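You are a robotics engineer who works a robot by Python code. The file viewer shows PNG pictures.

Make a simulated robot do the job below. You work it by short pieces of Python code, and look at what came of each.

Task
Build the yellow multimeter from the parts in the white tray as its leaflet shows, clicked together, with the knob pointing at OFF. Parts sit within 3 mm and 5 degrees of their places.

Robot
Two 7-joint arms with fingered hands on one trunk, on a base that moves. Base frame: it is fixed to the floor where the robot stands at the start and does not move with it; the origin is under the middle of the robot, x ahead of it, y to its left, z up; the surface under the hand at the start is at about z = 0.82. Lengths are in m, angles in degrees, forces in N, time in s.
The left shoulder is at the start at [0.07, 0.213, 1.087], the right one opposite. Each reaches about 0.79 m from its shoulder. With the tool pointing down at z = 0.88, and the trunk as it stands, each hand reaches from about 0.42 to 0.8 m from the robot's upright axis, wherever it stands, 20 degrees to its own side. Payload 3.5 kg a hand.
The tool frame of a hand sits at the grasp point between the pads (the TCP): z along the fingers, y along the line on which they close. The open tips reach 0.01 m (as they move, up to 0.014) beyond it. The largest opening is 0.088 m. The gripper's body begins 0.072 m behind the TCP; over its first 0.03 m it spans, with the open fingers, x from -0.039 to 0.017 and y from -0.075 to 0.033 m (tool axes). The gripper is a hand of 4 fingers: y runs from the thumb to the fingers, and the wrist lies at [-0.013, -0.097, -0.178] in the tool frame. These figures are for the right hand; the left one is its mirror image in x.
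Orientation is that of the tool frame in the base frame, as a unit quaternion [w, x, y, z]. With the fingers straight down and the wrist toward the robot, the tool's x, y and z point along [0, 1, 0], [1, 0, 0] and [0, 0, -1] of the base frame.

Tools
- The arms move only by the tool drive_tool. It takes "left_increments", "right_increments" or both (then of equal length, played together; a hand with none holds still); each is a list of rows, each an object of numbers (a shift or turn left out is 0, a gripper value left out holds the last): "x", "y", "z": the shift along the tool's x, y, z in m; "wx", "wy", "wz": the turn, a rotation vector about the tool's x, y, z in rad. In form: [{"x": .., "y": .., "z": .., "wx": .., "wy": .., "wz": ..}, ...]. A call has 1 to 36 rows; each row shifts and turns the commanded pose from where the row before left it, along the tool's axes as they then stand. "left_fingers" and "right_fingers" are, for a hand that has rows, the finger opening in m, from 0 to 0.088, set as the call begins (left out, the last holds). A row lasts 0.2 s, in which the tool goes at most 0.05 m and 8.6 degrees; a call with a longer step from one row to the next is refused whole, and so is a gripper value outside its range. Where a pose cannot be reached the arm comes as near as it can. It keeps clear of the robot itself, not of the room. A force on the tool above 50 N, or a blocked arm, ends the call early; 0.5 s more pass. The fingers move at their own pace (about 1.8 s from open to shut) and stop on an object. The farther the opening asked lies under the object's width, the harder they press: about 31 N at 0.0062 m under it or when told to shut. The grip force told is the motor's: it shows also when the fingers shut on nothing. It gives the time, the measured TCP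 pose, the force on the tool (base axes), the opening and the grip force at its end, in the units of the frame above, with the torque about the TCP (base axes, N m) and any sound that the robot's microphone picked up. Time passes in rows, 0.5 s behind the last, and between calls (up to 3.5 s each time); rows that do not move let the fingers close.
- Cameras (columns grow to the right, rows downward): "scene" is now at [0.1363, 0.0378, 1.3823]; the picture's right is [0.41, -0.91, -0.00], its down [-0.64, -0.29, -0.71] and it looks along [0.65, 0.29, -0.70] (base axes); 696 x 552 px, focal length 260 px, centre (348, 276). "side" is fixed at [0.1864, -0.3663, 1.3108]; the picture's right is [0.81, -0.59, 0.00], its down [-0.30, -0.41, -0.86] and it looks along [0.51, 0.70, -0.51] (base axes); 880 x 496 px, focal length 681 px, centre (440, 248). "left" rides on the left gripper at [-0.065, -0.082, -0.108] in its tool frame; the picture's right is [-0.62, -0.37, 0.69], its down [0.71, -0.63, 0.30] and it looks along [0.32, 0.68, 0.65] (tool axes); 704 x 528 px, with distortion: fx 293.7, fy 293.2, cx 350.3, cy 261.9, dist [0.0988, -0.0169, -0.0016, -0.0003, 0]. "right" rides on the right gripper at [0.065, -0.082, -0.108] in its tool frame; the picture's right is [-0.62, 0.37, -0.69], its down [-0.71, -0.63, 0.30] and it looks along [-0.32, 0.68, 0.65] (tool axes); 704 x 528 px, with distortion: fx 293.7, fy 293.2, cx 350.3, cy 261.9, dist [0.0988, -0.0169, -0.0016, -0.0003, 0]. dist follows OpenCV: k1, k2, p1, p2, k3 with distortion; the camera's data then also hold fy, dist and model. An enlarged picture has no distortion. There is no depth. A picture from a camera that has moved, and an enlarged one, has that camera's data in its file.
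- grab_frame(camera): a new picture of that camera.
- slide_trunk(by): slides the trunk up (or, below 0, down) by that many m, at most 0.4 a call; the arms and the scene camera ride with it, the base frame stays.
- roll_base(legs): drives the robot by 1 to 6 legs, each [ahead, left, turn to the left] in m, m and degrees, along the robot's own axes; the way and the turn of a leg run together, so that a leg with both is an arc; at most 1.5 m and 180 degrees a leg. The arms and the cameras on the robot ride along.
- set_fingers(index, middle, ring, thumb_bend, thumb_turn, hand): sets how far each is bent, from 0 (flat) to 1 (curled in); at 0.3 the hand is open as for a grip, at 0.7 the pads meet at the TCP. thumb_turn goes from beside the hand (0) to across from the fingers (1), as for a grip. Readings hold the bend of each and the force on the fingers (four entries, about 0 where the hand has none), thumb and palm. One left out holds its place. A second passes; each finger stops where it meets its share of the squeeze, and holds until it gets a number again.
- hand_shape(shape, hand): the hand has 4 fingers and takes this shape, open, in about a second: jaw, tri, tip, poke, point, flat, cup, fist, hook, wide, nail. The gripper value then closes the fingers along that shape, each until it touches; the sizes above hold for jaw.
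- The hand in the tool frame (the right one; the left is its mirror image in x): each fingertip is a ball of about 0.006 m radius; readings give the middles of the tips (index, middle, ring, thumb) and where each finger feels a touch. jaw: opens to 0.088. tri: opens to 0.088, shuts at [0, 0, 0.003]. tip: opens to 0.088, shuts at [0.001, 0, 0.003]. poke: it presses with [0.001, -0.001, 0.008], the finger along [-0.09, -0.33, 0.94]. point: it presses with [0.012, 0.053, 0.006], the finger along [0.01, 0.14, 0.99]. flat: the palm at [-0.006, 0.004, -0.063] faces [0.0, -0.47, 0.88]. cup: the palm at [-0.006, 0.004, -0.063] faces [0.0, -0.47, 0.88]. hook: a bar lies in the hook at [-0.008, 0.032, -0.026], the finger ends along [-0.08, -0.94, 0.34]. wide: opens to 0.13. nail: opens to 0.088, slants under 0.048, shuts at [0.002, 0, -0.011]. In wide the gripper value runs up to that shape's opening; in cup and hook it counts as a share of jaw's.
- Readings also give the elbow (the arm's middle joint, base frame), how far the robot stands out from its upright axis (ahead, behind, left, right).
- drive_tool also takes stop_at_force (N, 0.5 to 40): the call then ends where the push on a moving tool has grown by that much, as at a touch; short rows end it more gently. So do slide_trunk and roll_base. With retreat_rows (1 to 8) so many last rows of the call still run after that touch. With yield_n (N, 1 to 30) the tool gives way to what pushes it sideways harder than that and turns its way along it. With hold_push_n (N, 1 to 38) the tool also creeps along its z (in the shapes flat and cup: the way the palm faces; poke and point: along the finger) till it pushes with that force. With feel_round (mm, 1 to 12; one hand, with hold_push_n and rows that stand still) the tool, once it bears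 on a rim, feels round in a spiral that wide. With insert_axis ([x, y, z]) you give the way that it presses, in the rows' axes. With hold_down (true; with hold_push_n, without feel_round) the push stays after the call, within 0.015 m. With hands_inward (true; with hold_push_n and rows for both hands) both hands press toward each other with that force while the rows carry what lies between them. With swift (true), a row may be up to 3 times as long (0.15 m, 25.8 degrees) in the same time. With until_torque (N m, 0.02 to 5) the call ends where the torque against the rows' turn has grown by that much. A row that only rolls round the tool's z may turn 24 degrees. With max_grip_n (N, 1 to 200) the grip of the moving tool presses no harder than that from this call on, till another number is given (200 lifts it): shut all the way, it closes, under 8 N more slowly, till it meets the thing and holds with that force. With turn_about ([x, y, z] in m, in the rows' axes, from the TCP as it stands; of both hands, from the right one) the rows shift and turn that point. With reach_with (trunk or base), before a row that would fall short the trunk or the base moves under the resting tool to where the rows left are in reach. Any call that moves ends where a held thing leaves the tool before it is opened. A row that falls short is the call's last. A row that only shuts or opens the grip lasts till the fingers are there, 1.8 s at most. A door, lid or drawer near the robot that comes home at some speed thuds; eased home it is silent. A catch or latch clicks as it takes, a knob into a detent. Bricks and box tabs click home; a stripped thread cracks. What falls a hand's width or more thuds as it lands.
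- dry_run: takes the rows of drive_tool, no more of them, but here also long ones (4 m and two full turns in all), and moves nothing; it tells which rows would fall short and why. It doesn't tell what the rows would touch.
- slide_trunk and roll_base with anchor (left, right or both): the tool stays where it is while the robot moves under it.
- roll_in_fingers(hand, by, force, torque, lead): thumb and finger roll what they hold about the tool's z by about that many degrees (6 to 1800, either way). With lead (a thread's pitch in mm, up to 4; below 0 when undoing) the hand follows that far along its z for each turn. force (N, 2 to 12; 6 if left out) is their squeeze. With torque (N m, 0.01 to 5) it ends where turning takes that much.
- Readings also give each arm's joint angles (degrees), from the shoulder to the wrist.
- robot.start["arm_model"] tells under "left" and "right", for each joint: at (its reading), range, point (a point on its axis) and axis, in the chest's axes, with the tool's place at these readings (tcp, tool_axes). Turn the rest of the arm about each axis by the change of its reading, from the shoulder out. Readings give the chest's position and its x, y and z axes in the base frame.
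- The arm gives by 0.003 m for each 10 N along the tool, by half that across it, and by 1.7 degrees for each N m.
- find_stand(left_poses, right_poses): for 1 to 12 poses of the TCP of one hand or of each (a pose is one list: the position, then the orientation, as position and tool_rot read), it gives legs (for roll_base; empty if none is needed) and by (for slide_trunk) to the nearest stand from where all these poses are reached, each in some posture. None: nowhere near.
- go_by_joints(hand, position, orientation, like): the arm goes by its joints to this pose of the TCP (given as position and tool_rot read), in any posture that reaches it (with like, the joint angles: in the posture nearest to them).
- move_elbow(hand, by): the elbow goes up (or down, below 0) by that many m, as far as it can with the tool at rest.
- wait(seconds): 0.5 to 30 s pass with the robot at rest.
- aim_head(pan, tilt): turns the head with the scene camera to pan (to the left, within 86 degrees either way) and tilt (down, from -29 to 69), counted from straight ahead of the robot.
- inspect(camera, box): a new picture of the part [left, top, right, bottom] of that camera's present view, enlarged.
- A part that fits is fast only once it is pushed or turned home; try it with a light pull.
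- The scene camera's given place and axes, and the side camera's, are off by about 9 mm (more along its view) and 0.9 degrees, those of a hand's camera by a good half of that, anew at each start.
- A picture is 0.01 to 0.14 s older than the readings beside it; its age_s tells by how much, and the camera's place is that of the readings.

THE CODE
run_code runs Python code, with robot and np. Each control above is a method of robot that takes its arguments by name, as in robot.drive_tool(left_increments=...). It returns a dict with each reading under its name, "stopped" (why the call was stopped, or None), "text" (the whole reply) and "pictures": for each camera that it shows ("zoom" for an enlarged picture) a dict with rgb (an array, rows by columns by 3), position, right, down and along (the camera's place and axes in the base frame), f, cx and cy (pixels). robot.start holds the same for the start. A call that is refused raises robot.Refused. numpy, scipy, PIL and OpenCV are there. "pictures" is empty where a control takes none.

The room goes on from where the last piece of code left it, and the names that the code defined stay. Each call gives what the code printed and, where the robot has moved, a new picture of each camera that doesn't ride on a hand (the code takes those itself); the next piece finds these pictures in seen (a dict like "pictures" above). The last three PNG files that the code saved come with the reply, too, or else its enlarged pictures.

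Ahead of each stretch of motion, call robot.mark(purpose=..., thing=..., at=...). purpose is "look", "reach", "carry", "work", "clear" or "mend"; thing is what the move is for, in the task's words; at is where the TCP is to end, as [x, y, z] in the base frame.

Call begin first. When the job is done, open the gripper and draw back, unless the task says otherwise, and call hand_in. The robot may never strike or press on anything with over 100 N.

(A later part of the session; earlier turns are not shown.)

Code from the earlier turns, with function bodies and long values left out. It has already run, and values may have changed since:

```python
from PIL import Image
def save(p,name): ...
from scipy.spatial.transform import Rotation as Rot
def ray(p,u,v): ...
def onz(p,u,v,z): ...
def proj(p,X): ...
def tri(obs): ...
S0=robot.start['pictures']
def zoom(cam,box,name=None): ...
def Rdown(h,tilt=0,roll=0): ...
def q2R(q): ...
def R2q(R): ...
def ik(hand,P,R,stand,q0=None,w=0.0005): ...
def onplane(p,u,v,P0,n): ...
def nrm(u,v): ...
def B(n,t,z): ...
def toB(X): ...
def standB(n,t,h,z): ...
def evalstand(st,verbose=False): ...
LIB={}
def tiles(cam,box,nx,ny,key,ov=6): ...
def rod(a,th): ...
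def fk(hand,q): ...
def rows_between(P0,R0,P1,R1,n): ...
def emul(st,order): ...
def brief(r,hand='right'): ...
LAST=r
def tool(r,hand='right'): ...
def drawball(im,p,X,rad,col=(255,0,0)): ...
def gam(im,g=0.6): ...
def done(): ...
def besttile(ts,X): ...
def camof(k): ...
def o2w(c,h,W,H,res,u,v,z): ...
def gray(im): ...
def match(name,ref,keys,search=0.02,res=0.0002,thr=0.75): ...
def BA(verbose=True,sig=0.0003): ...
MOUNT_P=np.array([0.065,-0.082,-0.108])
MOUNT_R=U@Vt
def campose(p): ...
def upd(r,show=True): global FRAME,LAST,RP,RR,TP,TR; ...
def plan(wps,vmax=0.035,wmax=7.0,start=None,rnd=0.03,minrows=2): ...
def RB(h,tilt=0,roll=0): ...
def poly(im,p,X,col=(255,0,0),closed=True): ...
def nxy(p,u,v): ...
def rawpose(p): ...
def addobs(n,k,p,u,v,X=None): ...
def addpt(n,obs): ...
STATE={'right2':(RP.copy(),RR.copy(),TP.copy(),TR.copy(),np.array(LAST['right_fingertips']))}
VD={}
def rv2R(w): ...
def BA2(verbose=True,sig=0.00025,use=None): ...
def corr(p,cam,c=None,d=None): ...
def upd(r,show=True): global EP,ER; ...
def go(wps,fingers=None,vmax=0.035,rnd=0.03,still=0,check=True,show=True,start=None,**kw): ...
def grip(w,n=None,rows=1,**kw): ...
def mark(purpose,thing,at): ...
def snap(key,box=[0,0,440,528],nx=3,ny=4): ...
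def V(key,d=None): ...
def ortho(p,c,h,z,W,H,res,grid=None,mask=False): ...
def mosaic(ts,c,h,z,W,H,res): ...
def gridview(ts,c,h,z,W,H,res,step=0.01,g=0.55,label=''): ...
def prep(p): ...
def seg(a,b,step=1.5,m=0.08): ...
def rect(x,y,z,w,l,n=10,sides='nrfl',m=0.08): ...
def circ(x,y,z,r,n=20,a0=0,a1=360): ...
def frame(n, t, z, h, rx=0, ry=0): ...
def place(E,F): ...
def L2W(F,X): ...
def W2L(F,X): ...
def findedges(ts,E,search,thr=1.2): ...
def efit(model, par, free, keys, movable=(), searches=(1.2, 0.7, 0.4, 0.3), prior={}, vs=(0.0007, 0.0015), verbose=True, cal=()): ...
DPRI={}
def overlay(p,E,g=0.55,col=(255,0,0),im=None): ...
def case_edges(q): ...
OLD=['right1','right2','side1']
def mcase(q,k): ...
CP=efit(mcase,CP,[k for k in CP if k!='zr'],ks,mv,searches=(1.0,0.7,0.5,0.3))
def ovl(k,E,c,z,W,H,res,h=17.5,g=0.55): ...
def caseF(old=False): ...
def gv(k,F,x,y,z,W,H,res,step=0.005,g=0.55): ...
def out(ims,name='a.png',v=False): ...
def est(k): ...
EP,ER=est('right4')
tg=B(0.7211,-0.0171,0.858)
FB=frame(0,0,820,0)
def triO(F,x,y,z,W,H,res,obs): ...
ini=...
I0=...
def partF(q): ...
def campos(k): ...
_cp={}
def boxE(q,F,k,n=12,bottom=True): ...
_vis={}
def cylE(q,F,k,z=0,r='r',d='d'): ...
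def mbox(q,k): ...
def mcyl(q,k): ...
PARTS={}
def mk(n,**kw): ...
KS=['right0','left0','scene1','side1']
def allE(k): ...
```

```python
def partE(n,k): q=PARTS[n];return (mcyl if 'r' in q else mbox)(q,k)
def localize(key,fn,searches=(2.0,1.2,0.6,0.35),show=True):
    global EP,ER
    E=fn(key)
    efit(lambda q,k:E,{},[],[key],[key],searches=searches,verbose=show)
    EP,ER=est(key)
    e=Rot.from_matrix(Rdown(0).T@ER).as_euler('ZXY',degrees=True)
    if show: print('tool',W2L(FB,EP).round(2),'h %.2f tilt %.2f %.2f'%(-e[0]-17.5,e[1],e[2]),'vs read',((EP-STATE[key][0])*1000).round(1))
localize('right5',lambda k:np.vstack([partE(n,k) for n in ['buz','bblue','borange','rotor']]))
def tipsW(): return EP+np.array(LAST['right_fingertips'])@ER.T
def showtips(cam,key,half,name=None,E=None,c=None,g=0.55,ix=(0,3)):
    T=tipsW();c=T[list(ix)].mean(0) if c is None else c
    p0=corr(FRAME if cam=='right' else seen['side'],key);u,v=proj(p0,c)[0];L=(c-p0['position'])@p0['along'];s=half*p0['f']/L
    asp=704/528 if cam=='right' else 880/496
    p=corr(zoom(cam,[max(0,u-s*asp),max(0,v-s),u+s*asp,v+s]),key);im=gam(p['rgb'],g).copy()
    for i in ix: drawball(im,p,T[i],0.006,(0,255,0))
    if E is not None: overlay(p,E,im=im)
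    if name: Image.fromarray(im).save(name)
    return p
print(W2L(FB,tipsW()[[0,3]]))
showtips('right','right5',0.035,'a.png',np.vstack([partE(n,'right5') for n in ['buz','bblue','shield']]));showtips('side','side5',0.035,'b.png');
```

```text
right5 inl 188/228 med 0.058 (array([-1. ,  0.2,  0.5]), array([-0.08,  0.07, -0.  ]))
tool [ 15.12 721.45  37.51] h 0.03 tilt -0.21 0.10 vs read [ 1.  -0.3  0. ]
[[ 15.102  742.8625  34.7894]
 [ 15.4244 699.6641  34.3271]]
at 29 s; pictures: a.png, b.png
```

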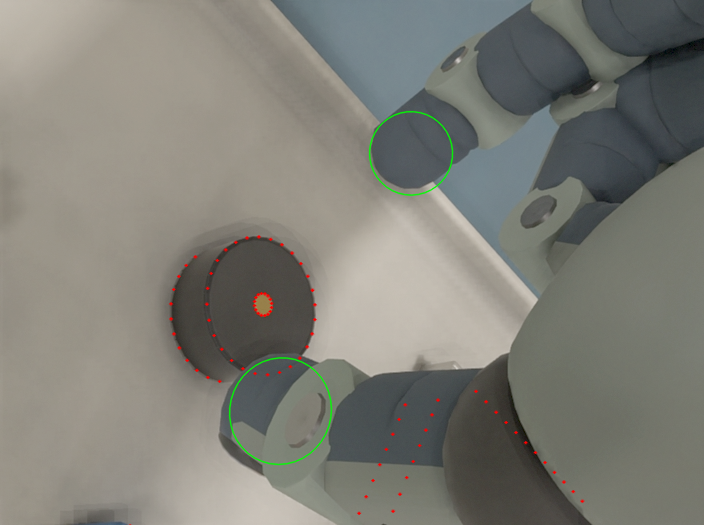

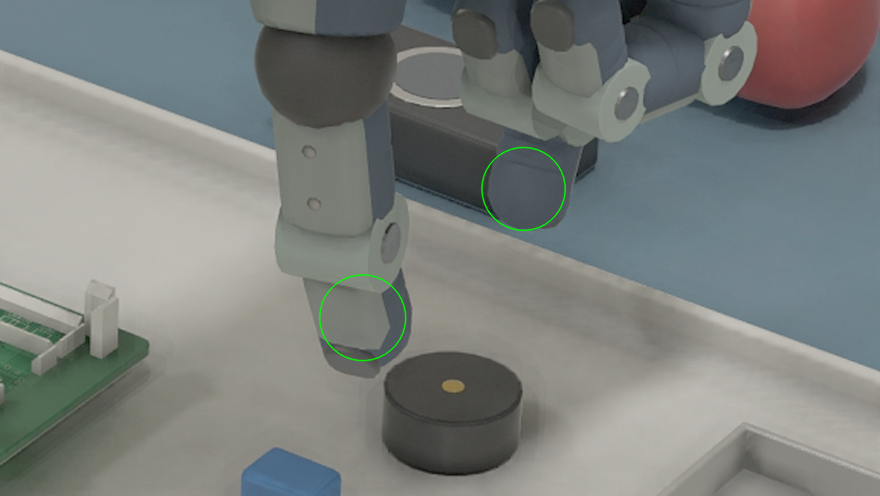

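```python
pS=showtips('side','side5',0.035);pH=showtips('right','right5',0.035)
def totool(X): return (ER.T@(X-EP))*1000
for xo in (0.006,0.007,0.008): print('thumb pivot',totool(onplane(pS,391,242,EP-xo*ER[:,0],ER[:,0])).round(1),totool(onplane(pH,308,420,EP+xo*ER[:,0],ER[:,0])).round(1),'index pivot',totool(onplane(pH,454,56,EP+xo*ER[:,0],ER[:,0])).round(1),'curled',totool(onplane(pS,626,104,EP-0.028*ER[:,0],ER[:,0])).round(1))
def W(x,y,z): return L2W(FB,[x,y,z])
def look(key,c=None,half=0.06,side=True,nx=2,ny=2):
    # tiles of the hand camera and side camera round a point; no motion
    c=EP if c is None else c
    STATE[key]=(RP.copy(),RR.copy(),TP.copy(),TR.copy(),np.array(LAST['right_fingertips']))
    tiles('right',[20,60,440,500],3,3,key);VD[key]=np.r_[(RP-TP)*0.6,0,0,0];DPRI[key]=VD[key].copy()
    if side:
        sk=key.replace('right','side');u,v=proj(corr(S0['side'],'side'),c)[0]
        LIB[sk]=[zoom('side',[u-73,v-41,u+74,v+42])]
tg=W(17.9,721.8,13.8)
mark('reach','buzzer',tg)
go([(tg+[0,0,0.010],RB(0)),(tg,RB(0))],fingers=0.028,vmax=0.008,rnd=0.004,check=False)
grip(0.0,6,rows=4)
look('right6')
localize('right6',lambda k:np.vstack([partE(n,k) for n in ['bblue','borange','rotor']]))
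showtips('right','right6',0.03,'a.png',partE('buz','right6'));showtips('side','side6',0.03,'b.png',partE('buz','side6'));
```

```text
thumb pivot [ -6.  -24.5 -12.6] [  6.  -29.3 -13.2] index pivot [ 6.  32.6 -5.7] curled [-28.   -0.7 -31.1]
thumb pivot [ -7.  -26.1 -13.7] [  7.  -30.2 -14.8] index pivot [ 7.  30.7 -7.4] curled [-28.   -0.7 -31.1]
thumb pivot [ -8.  -27.8 -14.9] [  8.  -31.  -16.4] index pivot [ 8.  28.9 -9.1] curled [-28.   -0.7 -31.1]
t 30.6 stop: None | B [ 0.7209 -0.0199  0.8343] read-cam [0.2 1.3 0.3] h -0.04 tilt -0.26 -0.02 F [0.9, 0.0, 0.8] T [0.02, 0.0, 0.0] w 0.029 gf 0.1 ff [0.0, 0.0, 0.0, 0.1, 0.7, 0.0]
   > right joints allow a turn about the tool's z of: [120.0, -100.0]
t 32.4 stop: None | B [ 0.7205 -0.0198  0.8344] read-cam [0.3 1.2 0.2] h -0.05 tilt -0.23 -0.02 F [0.1, -0.5, 0.4] T [0.0, -0.01, 0.0] w 0.0162 gf 5.7 ff [6.3, 0.0, 0.1, 0.1, 5.7, 0.0]
   > right joints allow a turn about the tool's z of: [120.0, -100.0]
tips [[0.0004, 0.0131, 0.0024], [-0.0075, -0.0031, -0.046], [-0.0211, -0.0042, -0.0519], [-0.0001, -0.0153, 0.0016]] {'right_touch': [[-0.0001, 0.0095, 0.0037], None, None, [0.0001, -0.0106, 0.0023]]}

   right6 inl 95/172 med 0.052 (array([ 0.3,  1.6, -0. ]), array([-0.  ,  0.06,  0.03]))
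tool [ 18.3  721.28  14.25] h -0.01 tilt -0.18 -0.00 vs read [ 0.   0.4 -0.4]
at 32 s; pictures: scene, side, a.png, b.png
```

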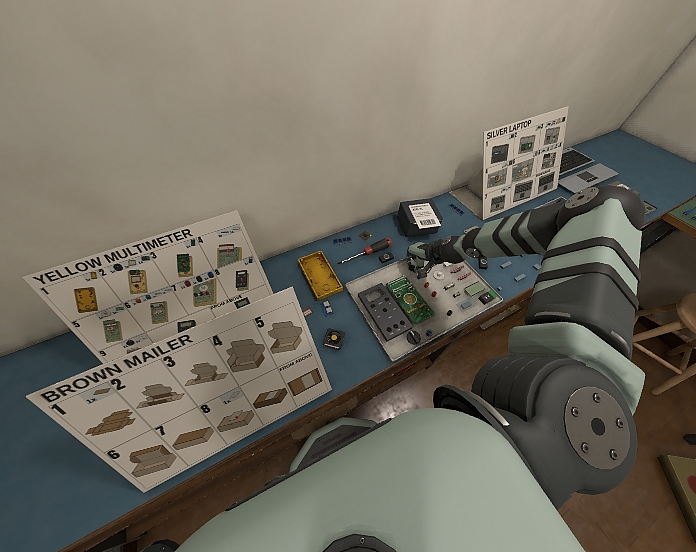

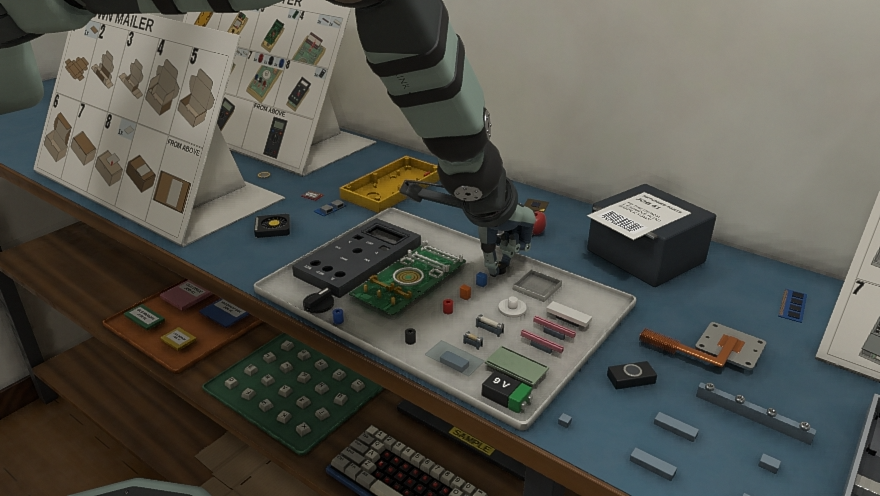

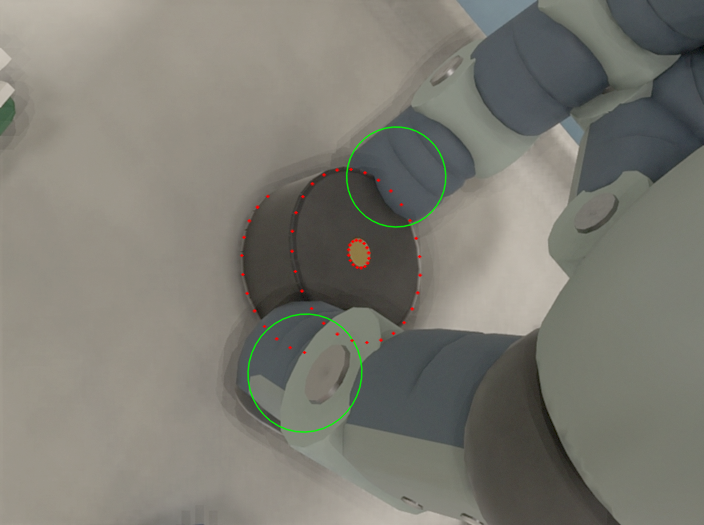

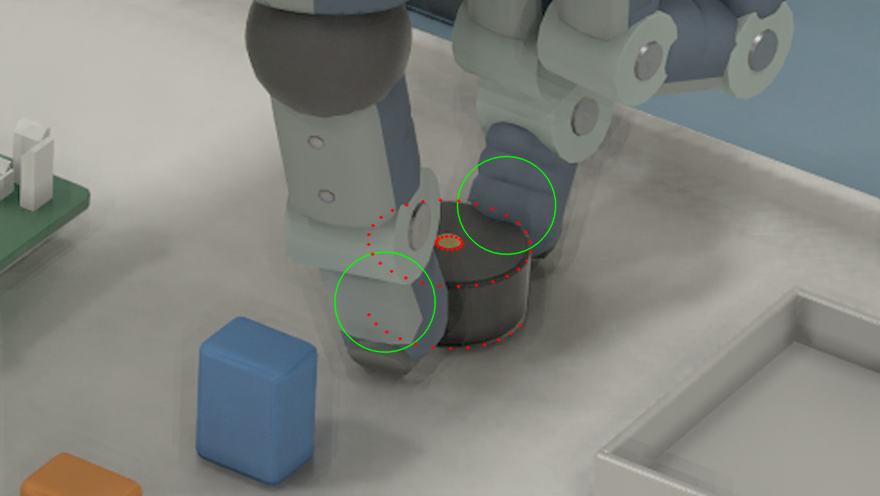

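```python
HOLD=dict(P=ER.T@(partF(PARTS['buz'])[0]-EP),R=ER.T@partF(PARTS['buz'])[1])
print(HOLD['P']*1000)
def Cw(x,y,z): return L2W(caseF(),[x,y,z])
def carry(tg,R,zc=0.878,vmax=0.035,lift=0.012,**kw):
    p0=EP.copy();d=tg-p0;d[2]=0;u=d/np.linalg.norm(d)
    return go([(p0+[0,0,lift],ER),(np.r_[p0[:2]+u[:2]*0.012,zc],ER),(np.r_[tg[:2]-u[:2]*0.012,zc],R),(np.r_[tg[:2],min(zc,tg[2]+0.012)],R),(tg,R)],vmax=vmax,rnd=0.012,**kw)
Rt=RB(0);tg=Cw(0,-50,7.2+3.5+8.9)-Rt@HOLD['P']
mark('carry','buzzer',tg-[0,0,0.006])
carry(tg,Rt)
print(LAST['right_fingertips'],LAST.get('right_touch'))
look('right7')
def caseE(k): return place(case_edges(CP),caseF())
localize('right7',caseE)
showtips('right','right7',0.035,'a.png',caseE(0));showtips('side','side7',0.035,'b.png',caseE(0));
```

```text
[0.6857 0.3852 1.5061]
t 35.8 stop: None | B [0.7866 0.2592 0.8403] read-cam [-0.7 -0.4  1.1] h -0.01 tilt 0.30 -0.20 F [-0.1, 0.0, 0.3] T [-0.01, 0.02, 0.01] w 0.0167 gf 5.9 ff [5.8, 0.0, 0.1, 0.0, 5.9, 0.1]
   > right joints allow a turn about the tool's z of: [90.0, -130.0]
[[0.0004, 0.0131, 0.0024], [-0.0069, -0.0016, -0.0496], [-0.0208, -0.004, -0.0555], [-0.0001, -0.0153, 0.0016]] [[-0.001, 0.0087, 0.0028], None, None, [0.0001, -0.0094, 0.0016]]

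   right7 inl 290/380 med 0.074 (array([-0.4,  0.5,  0.9]), array([-0.03,  0.02,  0.01]))
tool [-259.8   786.29   21.17] h 0.00 tilt 0.33 -0.22 vs read [ 0.3  0.9 -0.2]
at 36 s; pictures: scene, side, a.png, b.png
```

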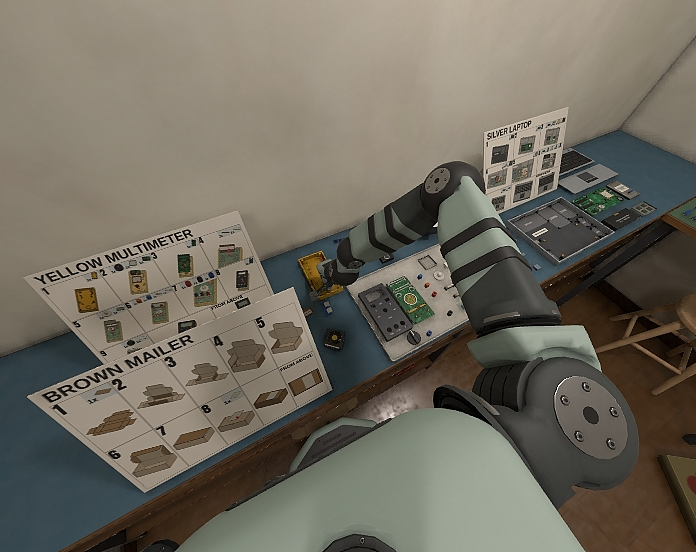

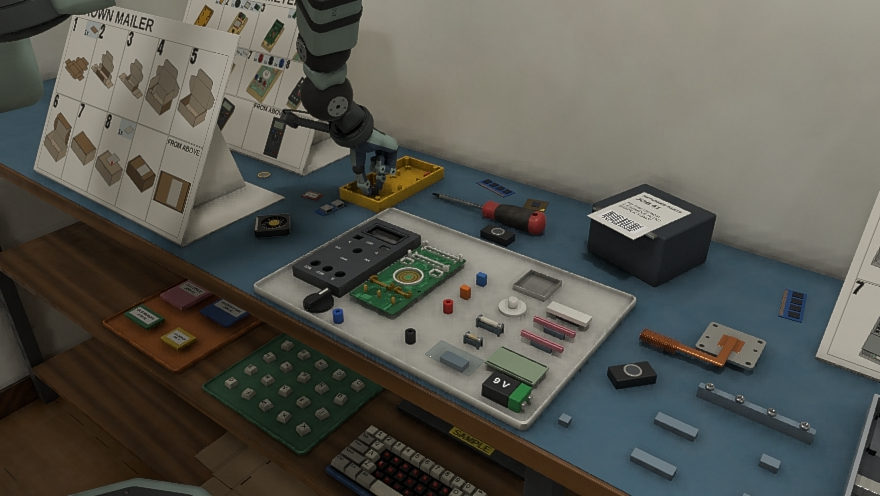

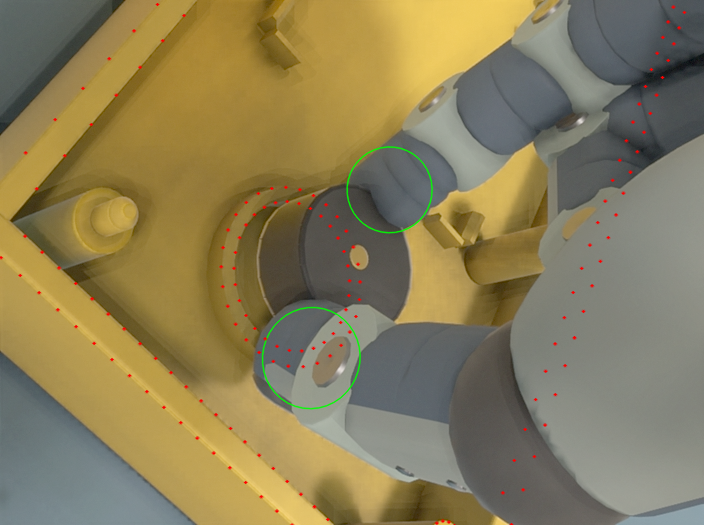

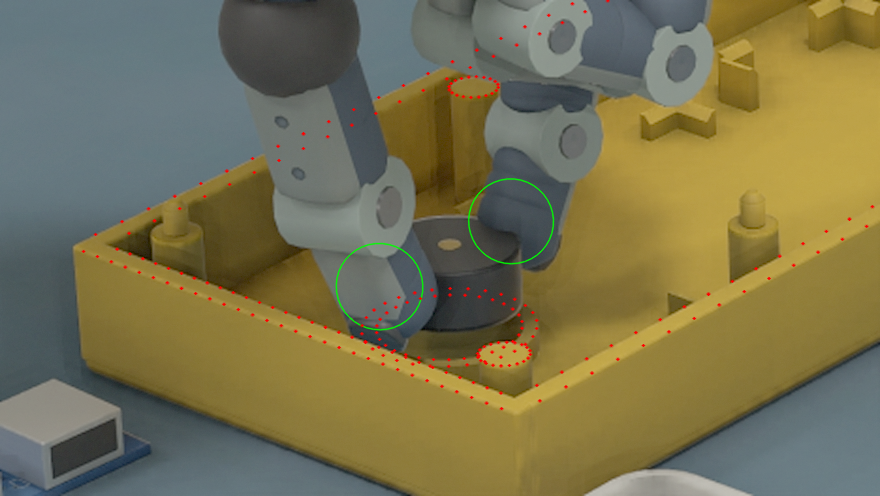

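```python
def F2q(F,q):
    q=dict(q);P=W2L(FB,F[0]);q.update(x=P[0],y=P[1],z=P[2]);e=Rot.from_matrix(FB[1].T@F[1]).as_euler('ZXY',degrees=True);q.update(h=e[0],rx=e[1],ry=e[2]);return q
def heldF(): return EP+ER@HOLD['P'],ER@HOLD['R']
def inCase(q):
    F=partF(q);e=Rot.from_matrix(caseF()[1].T@F[1]).as_euler('ZXY',degrees=True);return W2L(caseF(),F[0]).round(2),e.round(2)
def fitheld(n,key,model=None,free=('x','y','z','h','rx','ry'),searches=(1.2,0.8,0.5,0.3),prior=None,half=0.03,q0=None,hold=True):
    q=F2q(heldF(),PARTS[n]) if q0 is None else q0;m=model or (mcyl if 'r' in q else mbox);sk=key.replace('right','side')
    if 'r' in q: free=[f for f in free if f!='h']
    print('pred',*inCase(q))
    q=efit(m,q,free,[key,sk],searches=searches,prior=prior or {f:(1.5 if f in 'xyz' else 3) for f in free})
    print('fit ',*inCase(q))
    F=partF(q)
    if hold: HOLD.update(P=ER.T@(F[0]-EP),R=ER.T@F[1])
    a=showtips('right',key,half,None,c=F[0]);b=showtips('side',sk,half,None,c=F[0])
    ia=overlay(a,m(q,key));ib=overlay(b,m(q,sk));out([ia[16:512],ib[:,110:770]])
    return q
q=fitheld('buz','right7',half=0.02)
```

```text
pred [  0.08 -49.25  19.65] [ 1.13 -0.51 -0.22]
x=-260.31(0.06) y=786.44(0.08) z=20.04(0.08) rx=-3.43(0.54) ry=1.06(0.59)
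   right7 inl 46/56 med 0.083 
   side7 inl 31/56 med 0.194 
fit  [  0.25 -49.47  20.04] [ 1.16 -3.43  1.06]
at 36 s; pictures: a.png
```

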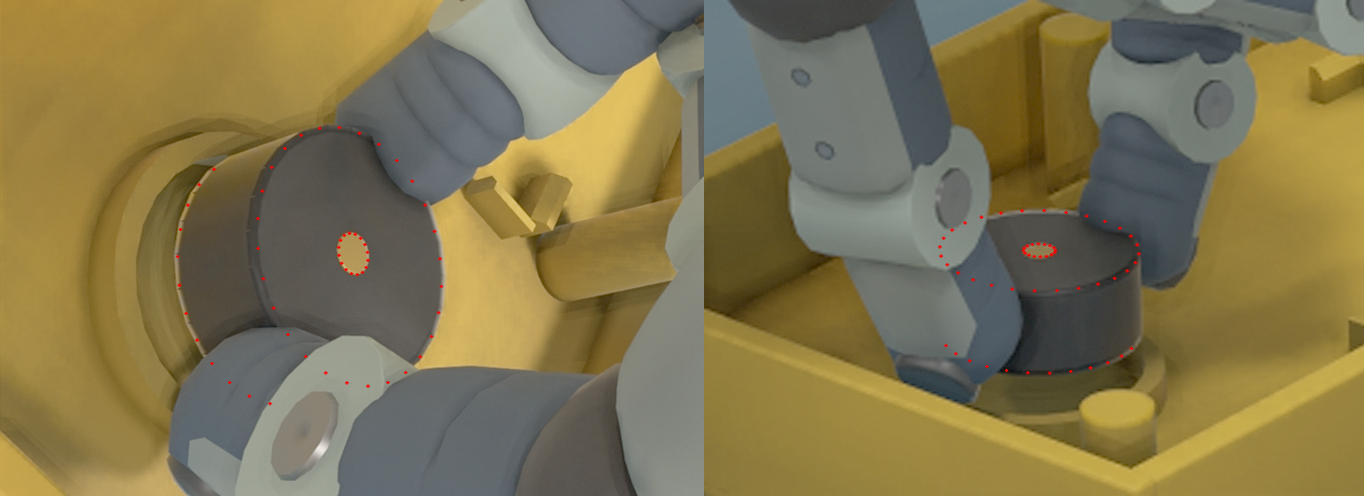

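```python
def tool_for(x,y,z,h=0,rx=0,ry=0):
    Fc=caseF();R=Fc[1]@Rot.from_euler('ZXY',[h,rx,ry],degrees=True).as_matrix();Rt=R@HOLD['R'].T
    return Cw(x,y,z)-Rt@HOLD['P'],Rt
def lower(wps,force=2.5,step=0.0015,**kw):
    return go(wps,vmax=step,rnd=0.001,check=False,stop_at_force=force,**kw)
mark('carry','buzzer',tool_for(0,-50,12,1.16)[0])
lower([tool_for(0,-50,18,1.16),tool_for(0,-50,11.5,1.16)],still=2)
print(LAST['right_fingertips'],LAST.get('right_touch'),LAST.get('right_mean force'))
look('right8');localize('right8',caseE)
q=fitheld('buz','right8',half=0.02)
```

```text
t 37.8 stop: stopped in row 7 (right hand): the force on the tool changed by as much as was asked; the commanded pose now lies on the row's line, as far along as the tool got | B [0.7852 0.2597 0.8348] read-cam [-0.1  0.3 -0.3] h -0.14 tilt -3.51 -1.11 F [-0.2, -1.0, 0.9] T [0.0, 0.0, -0.01] w 0.0168 gf 5.6 ff [6.0, 0.0, 0.0, 0.0, 6.0, 0.1]
   > right joints allow a turn about the tool's z of: [90.0, -150.0]
   > stopped in row 7 (right hand): the force on the tool changed by as much as was asked; the commanded pose now lies on the row's line, as far along as the tool got
[[0.0, 0.012, 0.003], [-0.0069, -0.0016, -0.0496], [-0.0208, -0.004, -0.0555], [-0.0001, -0.0153, 0.0016]] [[0.0, 0.0091, 0.0031], None, None, [0.0006, -0.0107, 0.0038]] None

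   right8 inl 286/380 med 0.085 (array([0.1, 0.2, 0.5]), array([-0.02,  0.01,  0.18]))
tool [-260.05  785.56   15.26] h 0.03 tilt -3.50 -1.13 vs read [0.3 0.2 0.8]
pred [  0.03 -50.13  14.14] [1.14 0.4  0.16]
x=-260.84(0.06) y=785.67(0.08) z=14.24(0.07) rx=-0.10(0.52) ry=-0.60(0.57)
   right8 inl 37/56 med 0.075 
   side8 inl 29/56 med 0.153 
fit  [ -0.27 -50.25  14.24] [ 1.14 -0.1  -0.6 ]
at 38 s; pictures: scene, side, a.png
```

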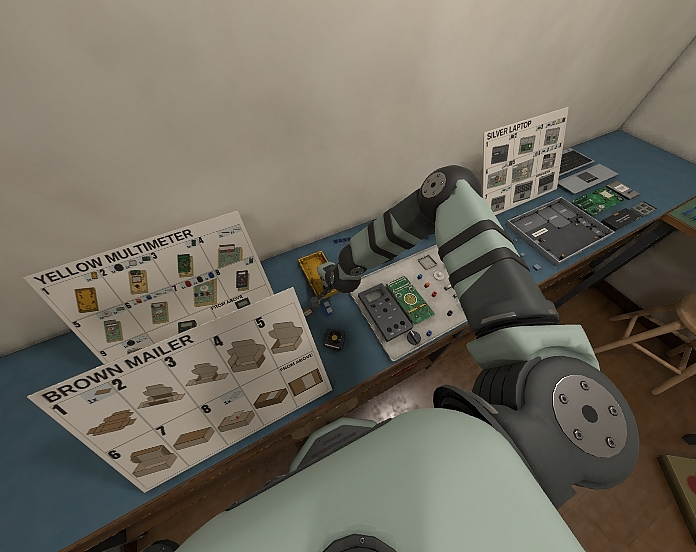

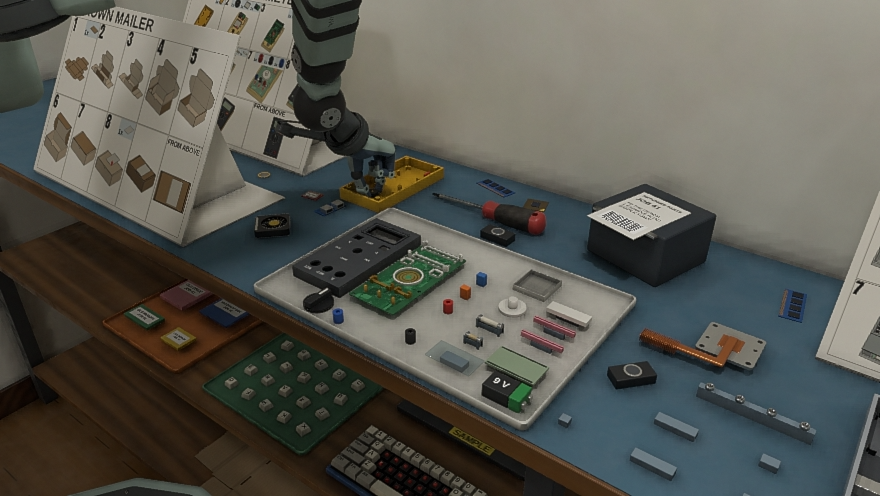

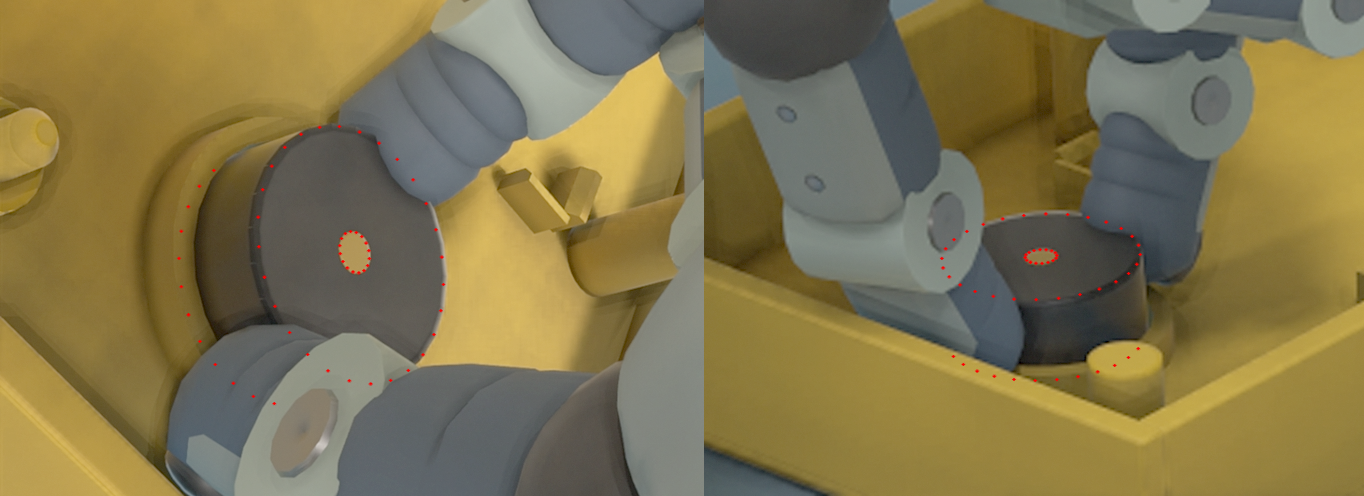

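```python
mark('clear','buzzer',Cw(0,-50,30))
grip(0.023,rows=2)
go([(Cw(0,-50,29),RB(0))],vmax=0.008,check=False)
look('right9',Cw(0,-50,12));localize('right9',caseE)
def seated(n,x,y,z,h=0): 
    Fc=caseF();return F2q((Cw(x,y,z),Fc[1]@Rot.from_euler('z',h,degrees=True).as_matrix()),PARTS[n])
q=fitheld('buz','right9',half=0.025,q0=seated('buz',0,-50,12.2),hold=False,searches=(2,1.2,0.6,0.3))
```

```text
t 38.9 stop: None | B [0.7856 0.2598 0.8347] read-cam [-0.2  0.3 -0.2] h -0.15 tilt -3.53 -1.09 F [0.8, -0.3, 1.2] T [-0.02, -0.01, 0.02] w 0.0215 gf 0.0 ff [0.0, 0.0, 0.0, 0.0, 0.6, 0.1]
   > right joints allow a turn about the tool's z of: [90.0, -150.0]
tips [[-0.0001, 0.015, 0.0024], [-0.0069, -0.0016, -0.0496], [-0.0208, -0.004, -0.0555], [0.0003, -0.0169, 0.0016]] {'right_touch': [None, None, None, [0.0011, -0.0268, -0.0026]]}
t 40.2 stop: None | B [0.7863 0.26   0.8494] read-cam [-0.4  0.8  0.4] h -0.14 tilt 0.25 -0.21 F [0.6, 0.3, -0.2] T [-0.03, 0.0, -0.02] w 0.0244 gf 0.0 ff [0.0, 0.0, 0.0, 0.0, 0.0, 0.1]
   > right joints allow a turn about the tool's z of: [90.0, -140.0]

   right9 inl 296/380 med 0.070 (array([-0.2,  0.6,  0.1]), array([-0.03,  0.04,  0.15]))
tool [-260.81  786.35   29.43] h 0.01 tilt 0.30 -0.22 vs read [ 0.2  0.  -0.4]
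pred [  0.  -50.   12.2] [-0.  0.  0.]
x=-260.74(0.05) y=786.15(0.07) z=13.90(0.08) rx=-1.00(0.50) ry=-0.64(0.53)
   right9 inl 46/56 med 0.058 
   side9 inl 35/56 med 0.172 
fit  [ -0.17 -49.77  13.9 ] [-0.01 -1.   -0.64]
at 40 s; pictures: scene, side, a.png
```

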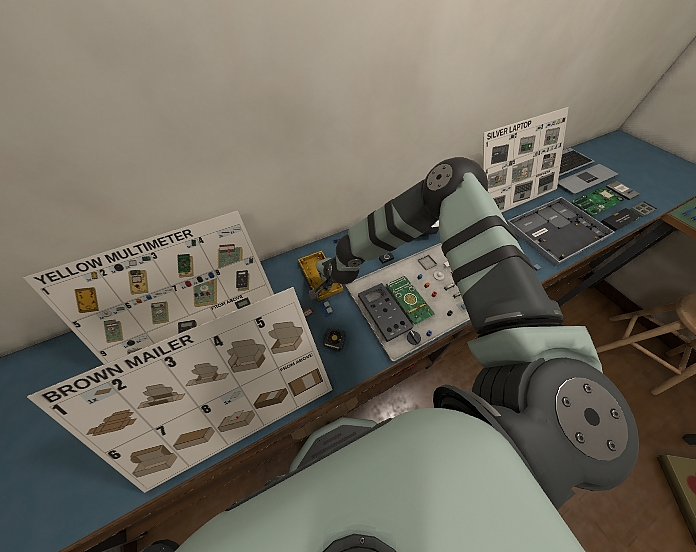

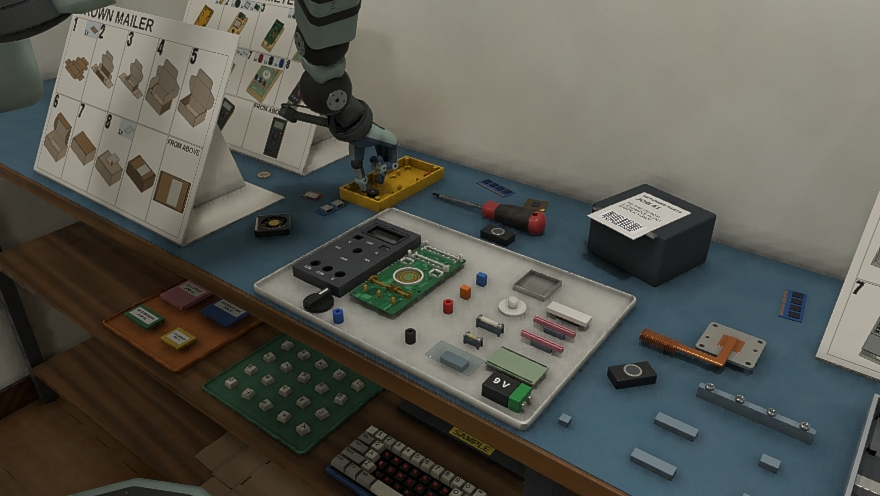

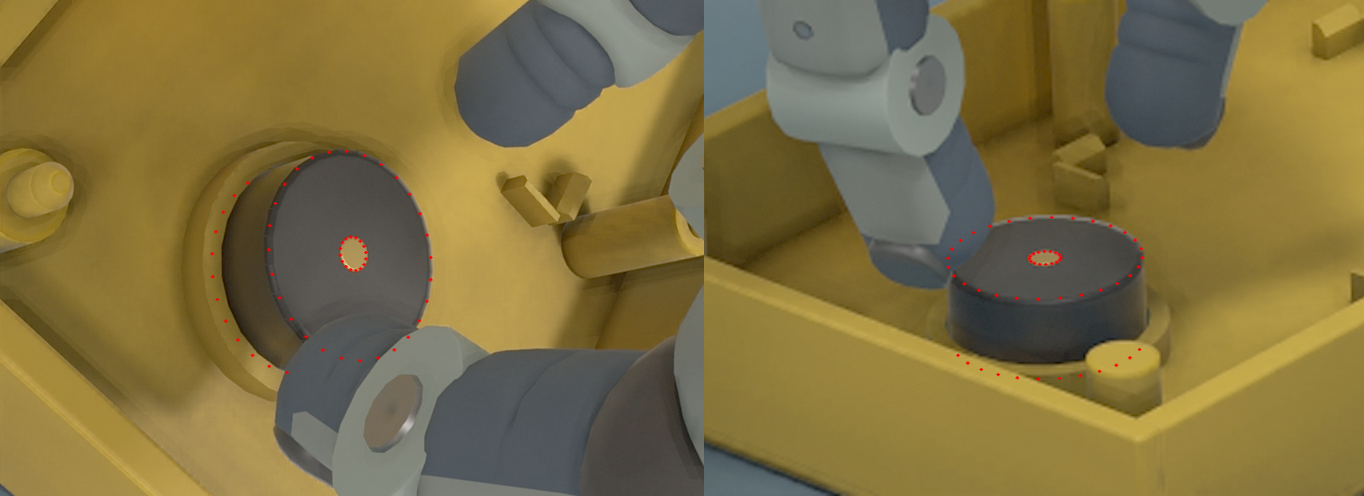

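```python
def mfl(q,k):
    F=caseF(k in OLD);c=W2L(F,V(k)[0]['position'])-[0,-50,0];a=np.degrees(np.arctan2(-c[1],-c[0]))
    return place(np.vstack([seg((-38.6,-60,q['zf']),(-38.6,60,q['zf']),20),circ(0,-50,q['zi'],10.3,14,a-55,a+60)]),F)
print(efit(mfl,dict(zf=3.2,zi=3.2),['zf','zi'],['right2','right3','right4','side4'],searches=(1.5,1,0.5)))
mark('work','buzzer',Cw(0,-50,21))
grip(0.0,4,rows=2)
r=lower([(Cw(0,-50,17),RB(0))],force=10,step=0.002)
print(r['right_fingertips'],r.get('right_touch'))
look('right10',Cw(0,-50,12));localize('right10',caseE)
q=fitheld('buz','right10',half=0.025,q0=seated('buz',0,-50,13),hold=False,searches=(2,1.2,0.6,0.3))
```

```text
zf=3.73(0.04) zi=3.93(0.06)
   right2 inl 32/34 med 0.049 
   right3 inl 25/34 med 0.110 
   right4 inl 29/34 med 0.029 
   side4 inl 28/34 med 0.098 
{'zf': 3.733211107982302, 'zi': 3.9303901888919563}
t 42.1 stop: None | B [0.7862 0.2599 0.8492] read-cam [-0.4  0.8  0.3] h -0.13 tilt 0.26 -0.22 F [-0.5, -0.5, 0.6] T [0.01, -0.01, 0.0] w 0.0 gf 3.6 ff [0.0, 0.0, 0.0, 0.0, 0.1, 0.1]
   > right joints allow a turn about the tool's z of: [90.0, -140.0]
tips [[0.0016, 0.0028, 0.0028], [-0.0067, -0.003, -0.044], [-0.0213, -0.0061, -0.0499], [-0.0008, -0.0067, 0.0032]] {}
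t 44.6 stop: stopped in row 9 (right hand): the force on the tool changed by as much as was asked; the commanded pose now lies on the row's line, as far along as the tool got | B [0.7863 0.2604 0.8433] read-cam [0.4 0.2 0.1] h -0.12 tilt 0.11 0.23 F [0.1, -0.2, 1.5] T [0.01, 0.01, 0.0] w 0.0 gf 4.1 ff [0.0, 0.0, 0.0, 0.0, 0.1, 0.1]
   > right joints allow a turn about the tool's z of: [90.0, -140.0]
   > heard: snap
   > stopped in row 9 (right hand): the force on the tool changed by as much as was asked; the commanded pose now lies on the row's line, as far along as the tool got
[[0.0008, 0.0036, 0.0037], [-0.0053, -0.0035, -0.0427], [-0.0209, -0.005, -0.0502], [-0.0012, -0.0036, 0.0029]] None

   right10 inl 303/380 med 0.073 (array([0.5, 0.4, 0.2]), array([-0.02,  0.03,  0.16]))
tool [-260.87  786.9    23.41] h 0.03 tilt 0.15 0.22 vs read [0.  0.4 0. ]
pred [  0. -50.  13.] [-0.  0.  0.]
x=-260.15(0.06) y=785.70(0.08) z=12.76(0.08) rx=-3.30(0.57) ry=-0.27(0.53)
   right10 inl 28/56 med 0.122 
   side10 inl 31/56 med 0.188 
fit  [  0.42 -50.21  12.76] [-0.01 -3.3  -0.27]
at 45 s; pictures: scene, side, a.png
```

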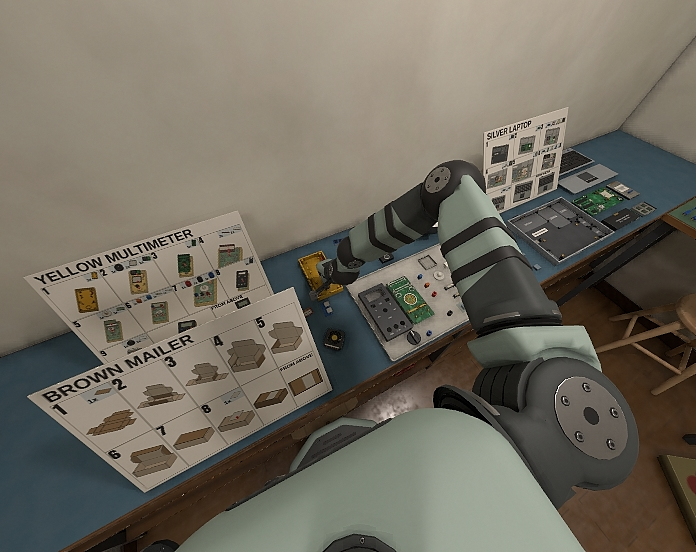

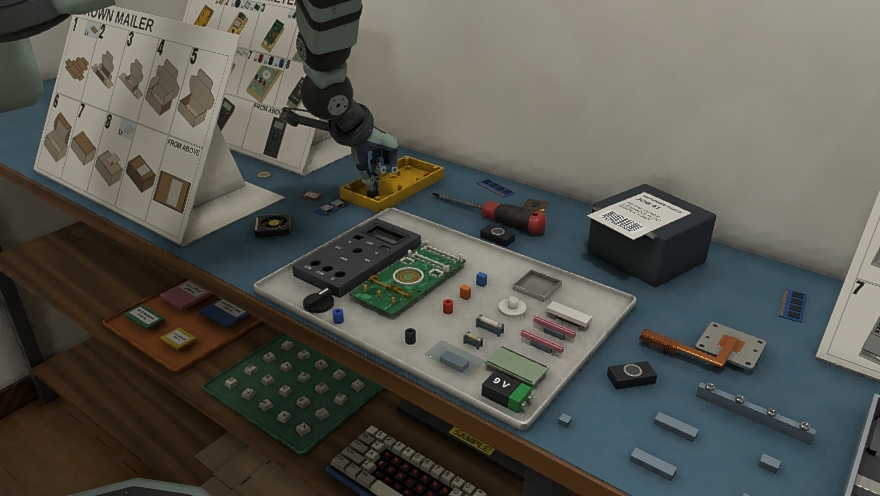

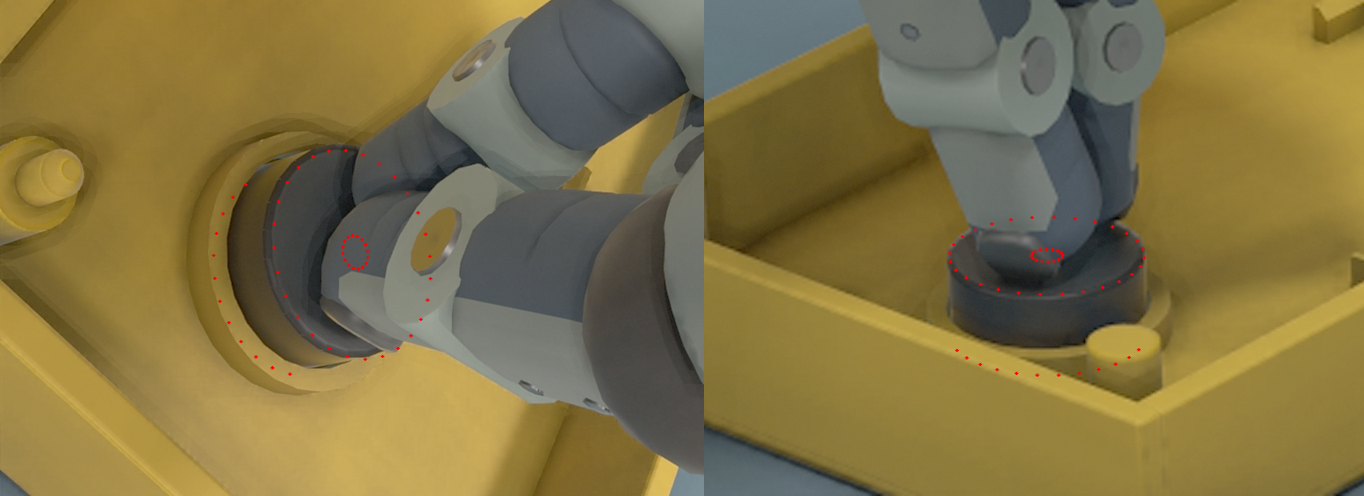

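```python
def fetch(tg,R,fingers,zc=0.878,vmax=0.035,**kw):
    p0=EP.copy();d=tg-p0;d[2]=0;u=d/np.linalg.norm(d)
    return go([(np.r_[p0[:2],max(p0[2]+0.002,zc-0.01)],ER),(np.r_[p0[:2]+u[:2]*0.02,zc],ER),(np.r_[tg[:2]-u[:2]*0.02,zc],R),(np.r_[tg[:2],max(tg[2]+0.002,zc-0.015)],R),(tg,R)],fingers=fingers,vmax=vmax,rnd=0.015,**kw)
q=PARTS['shield'];q.update(w=46,l=46,y=717.2,d=7.3,wt=1.0)
def mshield(q,k):
    F=partF(q);return place(np.vstack([boxE(q,F,k,14),rect(0,0,0,q['w']-2*q['wt'],q['l']-2*q['wt'],14,m=0.15)]),F)
MODEL={'shield':mshield}
def partE(n,k): q=PARTS[n];return MODEL.get(n,mcyl if 'r' in q else mbox)(q,k)
mark('reach','shield',W(q['x'],q['y'],14.5))
fetch(W(q['x'],q['y'],32),RB(-0.38),0.053)
look('right11',W(q['x'],q['y'],12))
localize('right11',lambda k:np.vstack([partE(n,k) for n in ['bblue','borange','rotor','back']]))
q=efit(mshield,q,['x','y','z','h','w','l','wt','d'],['right11','right5','side1','right0'],searches=(0.8,0.5,0.3));PARTS['shield']=q
print(LAST['right_fingertips'])
showtips('right','right11',0.045,'a.png',partE('shield','right11'));showtips('side','side11',0.04,'b.png',partE('shield','side11'));
```

```text
t 49.1 stop: None | B [ 0.7172 -0.0778  0.8517] read-cam [-1.4 -0.4 -1. ] h -0.43 tilt -0.25 0.04 F [0.5, -0.1, 0.9] T [0.0, 0.0, -0.02] w 0.0521 gf 0.0 ff [0.1, 0.0, 0.0, 0.0, 0.1, 0.1]
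   > right joints allow a turn about the tool's z of: [120.0, -70.0]

   right11 inl 206/220 med 0.064 (array([-0.1,  0.1, -0.4]), array([-0.01, -0.01, -0.02]))
tool [ 77.78 717.1   31.34] h -0.45 tilt -0.26 0.03 vs read [1.3 0.5 0.6]
x=77.79(0.02) y=717.01(0.03) z=11.45(0.03) h=-0.34(0.07) w=45.45(0.05) l=45.51(0.05) wt=1.01(0.03) d=7.85(0.07)
   right11 inl 92/140 med 0.088 
   right5 inl 86/140 med 0.094 
   side1 inl 113/140 med 0.113 
   right0 inl 122/126 med 0.039 
[[0.0004, 0.0317, 0.0027], [-0.0067, -0.0043, -0.041], [-0.0212, -0.0059, -0.0466], [-0.0007, -0.0325, 0.0031]]
at 49 s; pictures: scene, side, a.png, b.png
```

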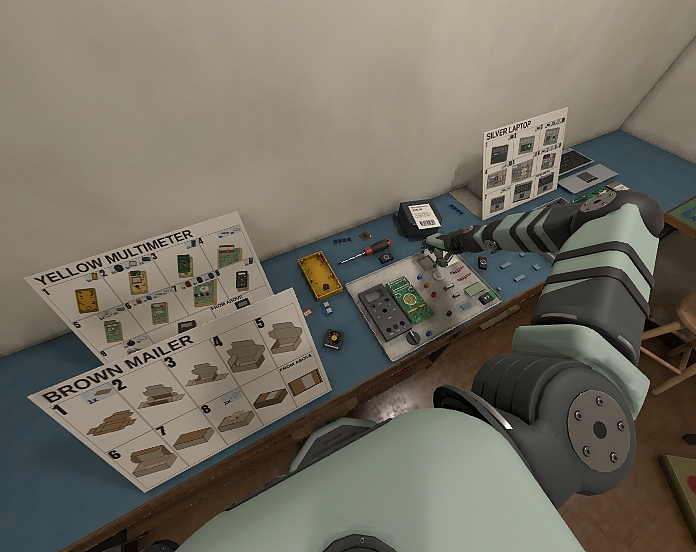

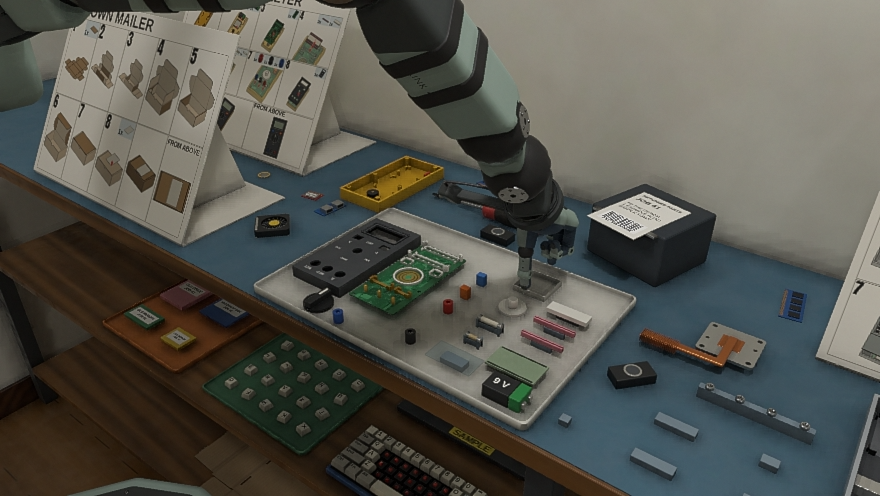

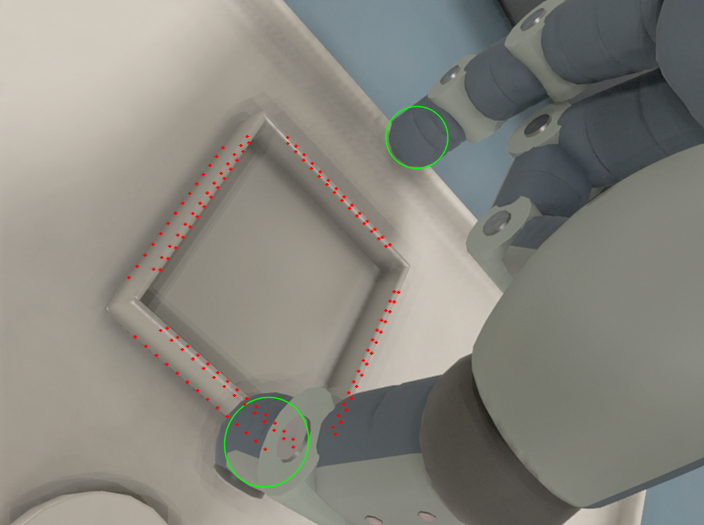

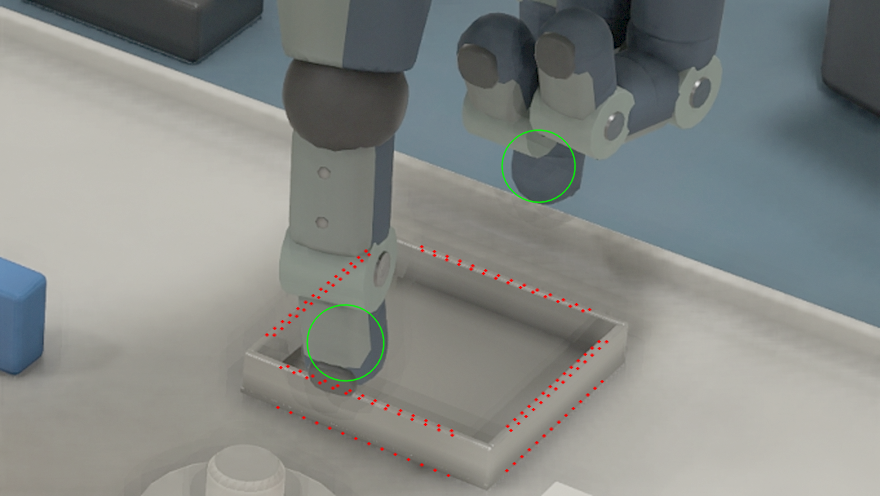

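```python
def sethold(n):
    F=partF(PARTS[n]);HOLD.update(P=ER.T@(F[0]-EP),R=ER.T@F[1]);print('hold',(HOLD['P']*1000).round(2))
def descend(tg,R,**kw):
    global EP,ER
    r=go([(np.r_[tg[:2],(tg[2]+EP[2])/2],R),(tg,R)],vmax=0.008,rnd=0.003,check=False,**kw);EP,ER=tg.copy(),R;return r
def gripk(w,n=None,rows=4):
    global EP,ER
    P,R=EP,ER;r=grip(w,n,rows);EP,ER=P,R;return r
descend(W(77.8,717.3,14.2),RB(-0.36))
gripk(0.0,7,rows=4)
look('right12',W(77.8,717,12));localize('right12',lambda k:np.vstack([partE(n,k) for n in ['bblue','borange','rotor','back']]))
sethold('shield')
q=fitheld('shield','right12',mshield,half=0.035)
```

```text
t 50.4 stop: None | B [ 0.7176 -0.0793  0.8338] read-cam [-1.1 -0.4  0.5] h -0.55 tilt -0.23 0.13 F [-0.4, 0.1, 1.2] T [-0.02, 0.0, 0.04] w 0.0524 gf 0.0 ff [0.0, 0.0, 0.0, 0.0, 1.0, 0.0]
   > right joints allow a turn about the tool's z of: [120.0, -70.0]
t 52.2 stop: None | B [ 0.7176 -0.0791  0.8341] read-cam [-1.1 -0.4  0.5] h -0.57 tilt -0.32 0.13 F [0.2, 0.6, 2.0] T [0.06, -0.03, 0.01] w 0.04 gf 7.0 ff [8.0, 0.1, 0.1, 0.1, 6.4, 0.0]
   > right joints allow a turn about the tool's z of: [120.0, -70.0]
tips [[-0.0003, 0.0242, 0.0037], [-0.0064, -0.0028, -0.0472], [-0.0204, -0.0054, -0.053], [0.0008, -0.0297, 0.0018]] {'right_touch': [[0.0011, 0.0218, 0.0043], None, None, [-0.0002, -0.0248, 0.0027]]}

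   right12 inl 193/220 med 0.058 (array([-0.7,  1. ,  0. ]), array([-0.07, -0.02,  0.13]))
tool [ 77.92 717.37  14.23] h -0.44 tilt -0.32 0.06 vs read [ 0.5  1.5 -0.4]
hold [ 0.12 -0.38  2.79]
pred [ 339.64 -112.3    11.45] [0.77 0.   0.  ]
x=77.32(0.03) y=716.04(0.07) z=11.64(0.07) h=-0.92(0.17) rx=-1.02(0.11) ry=-0.24(0.17)
   right12 inl 94/140 med 0.147 
   side12 inl 84/140 med 0.110 
fit  [ 339.19 -113.28   11.64] [ 0.19 -1.02 -0.24]
at 52 s; pictures: scene, side, a.png
```

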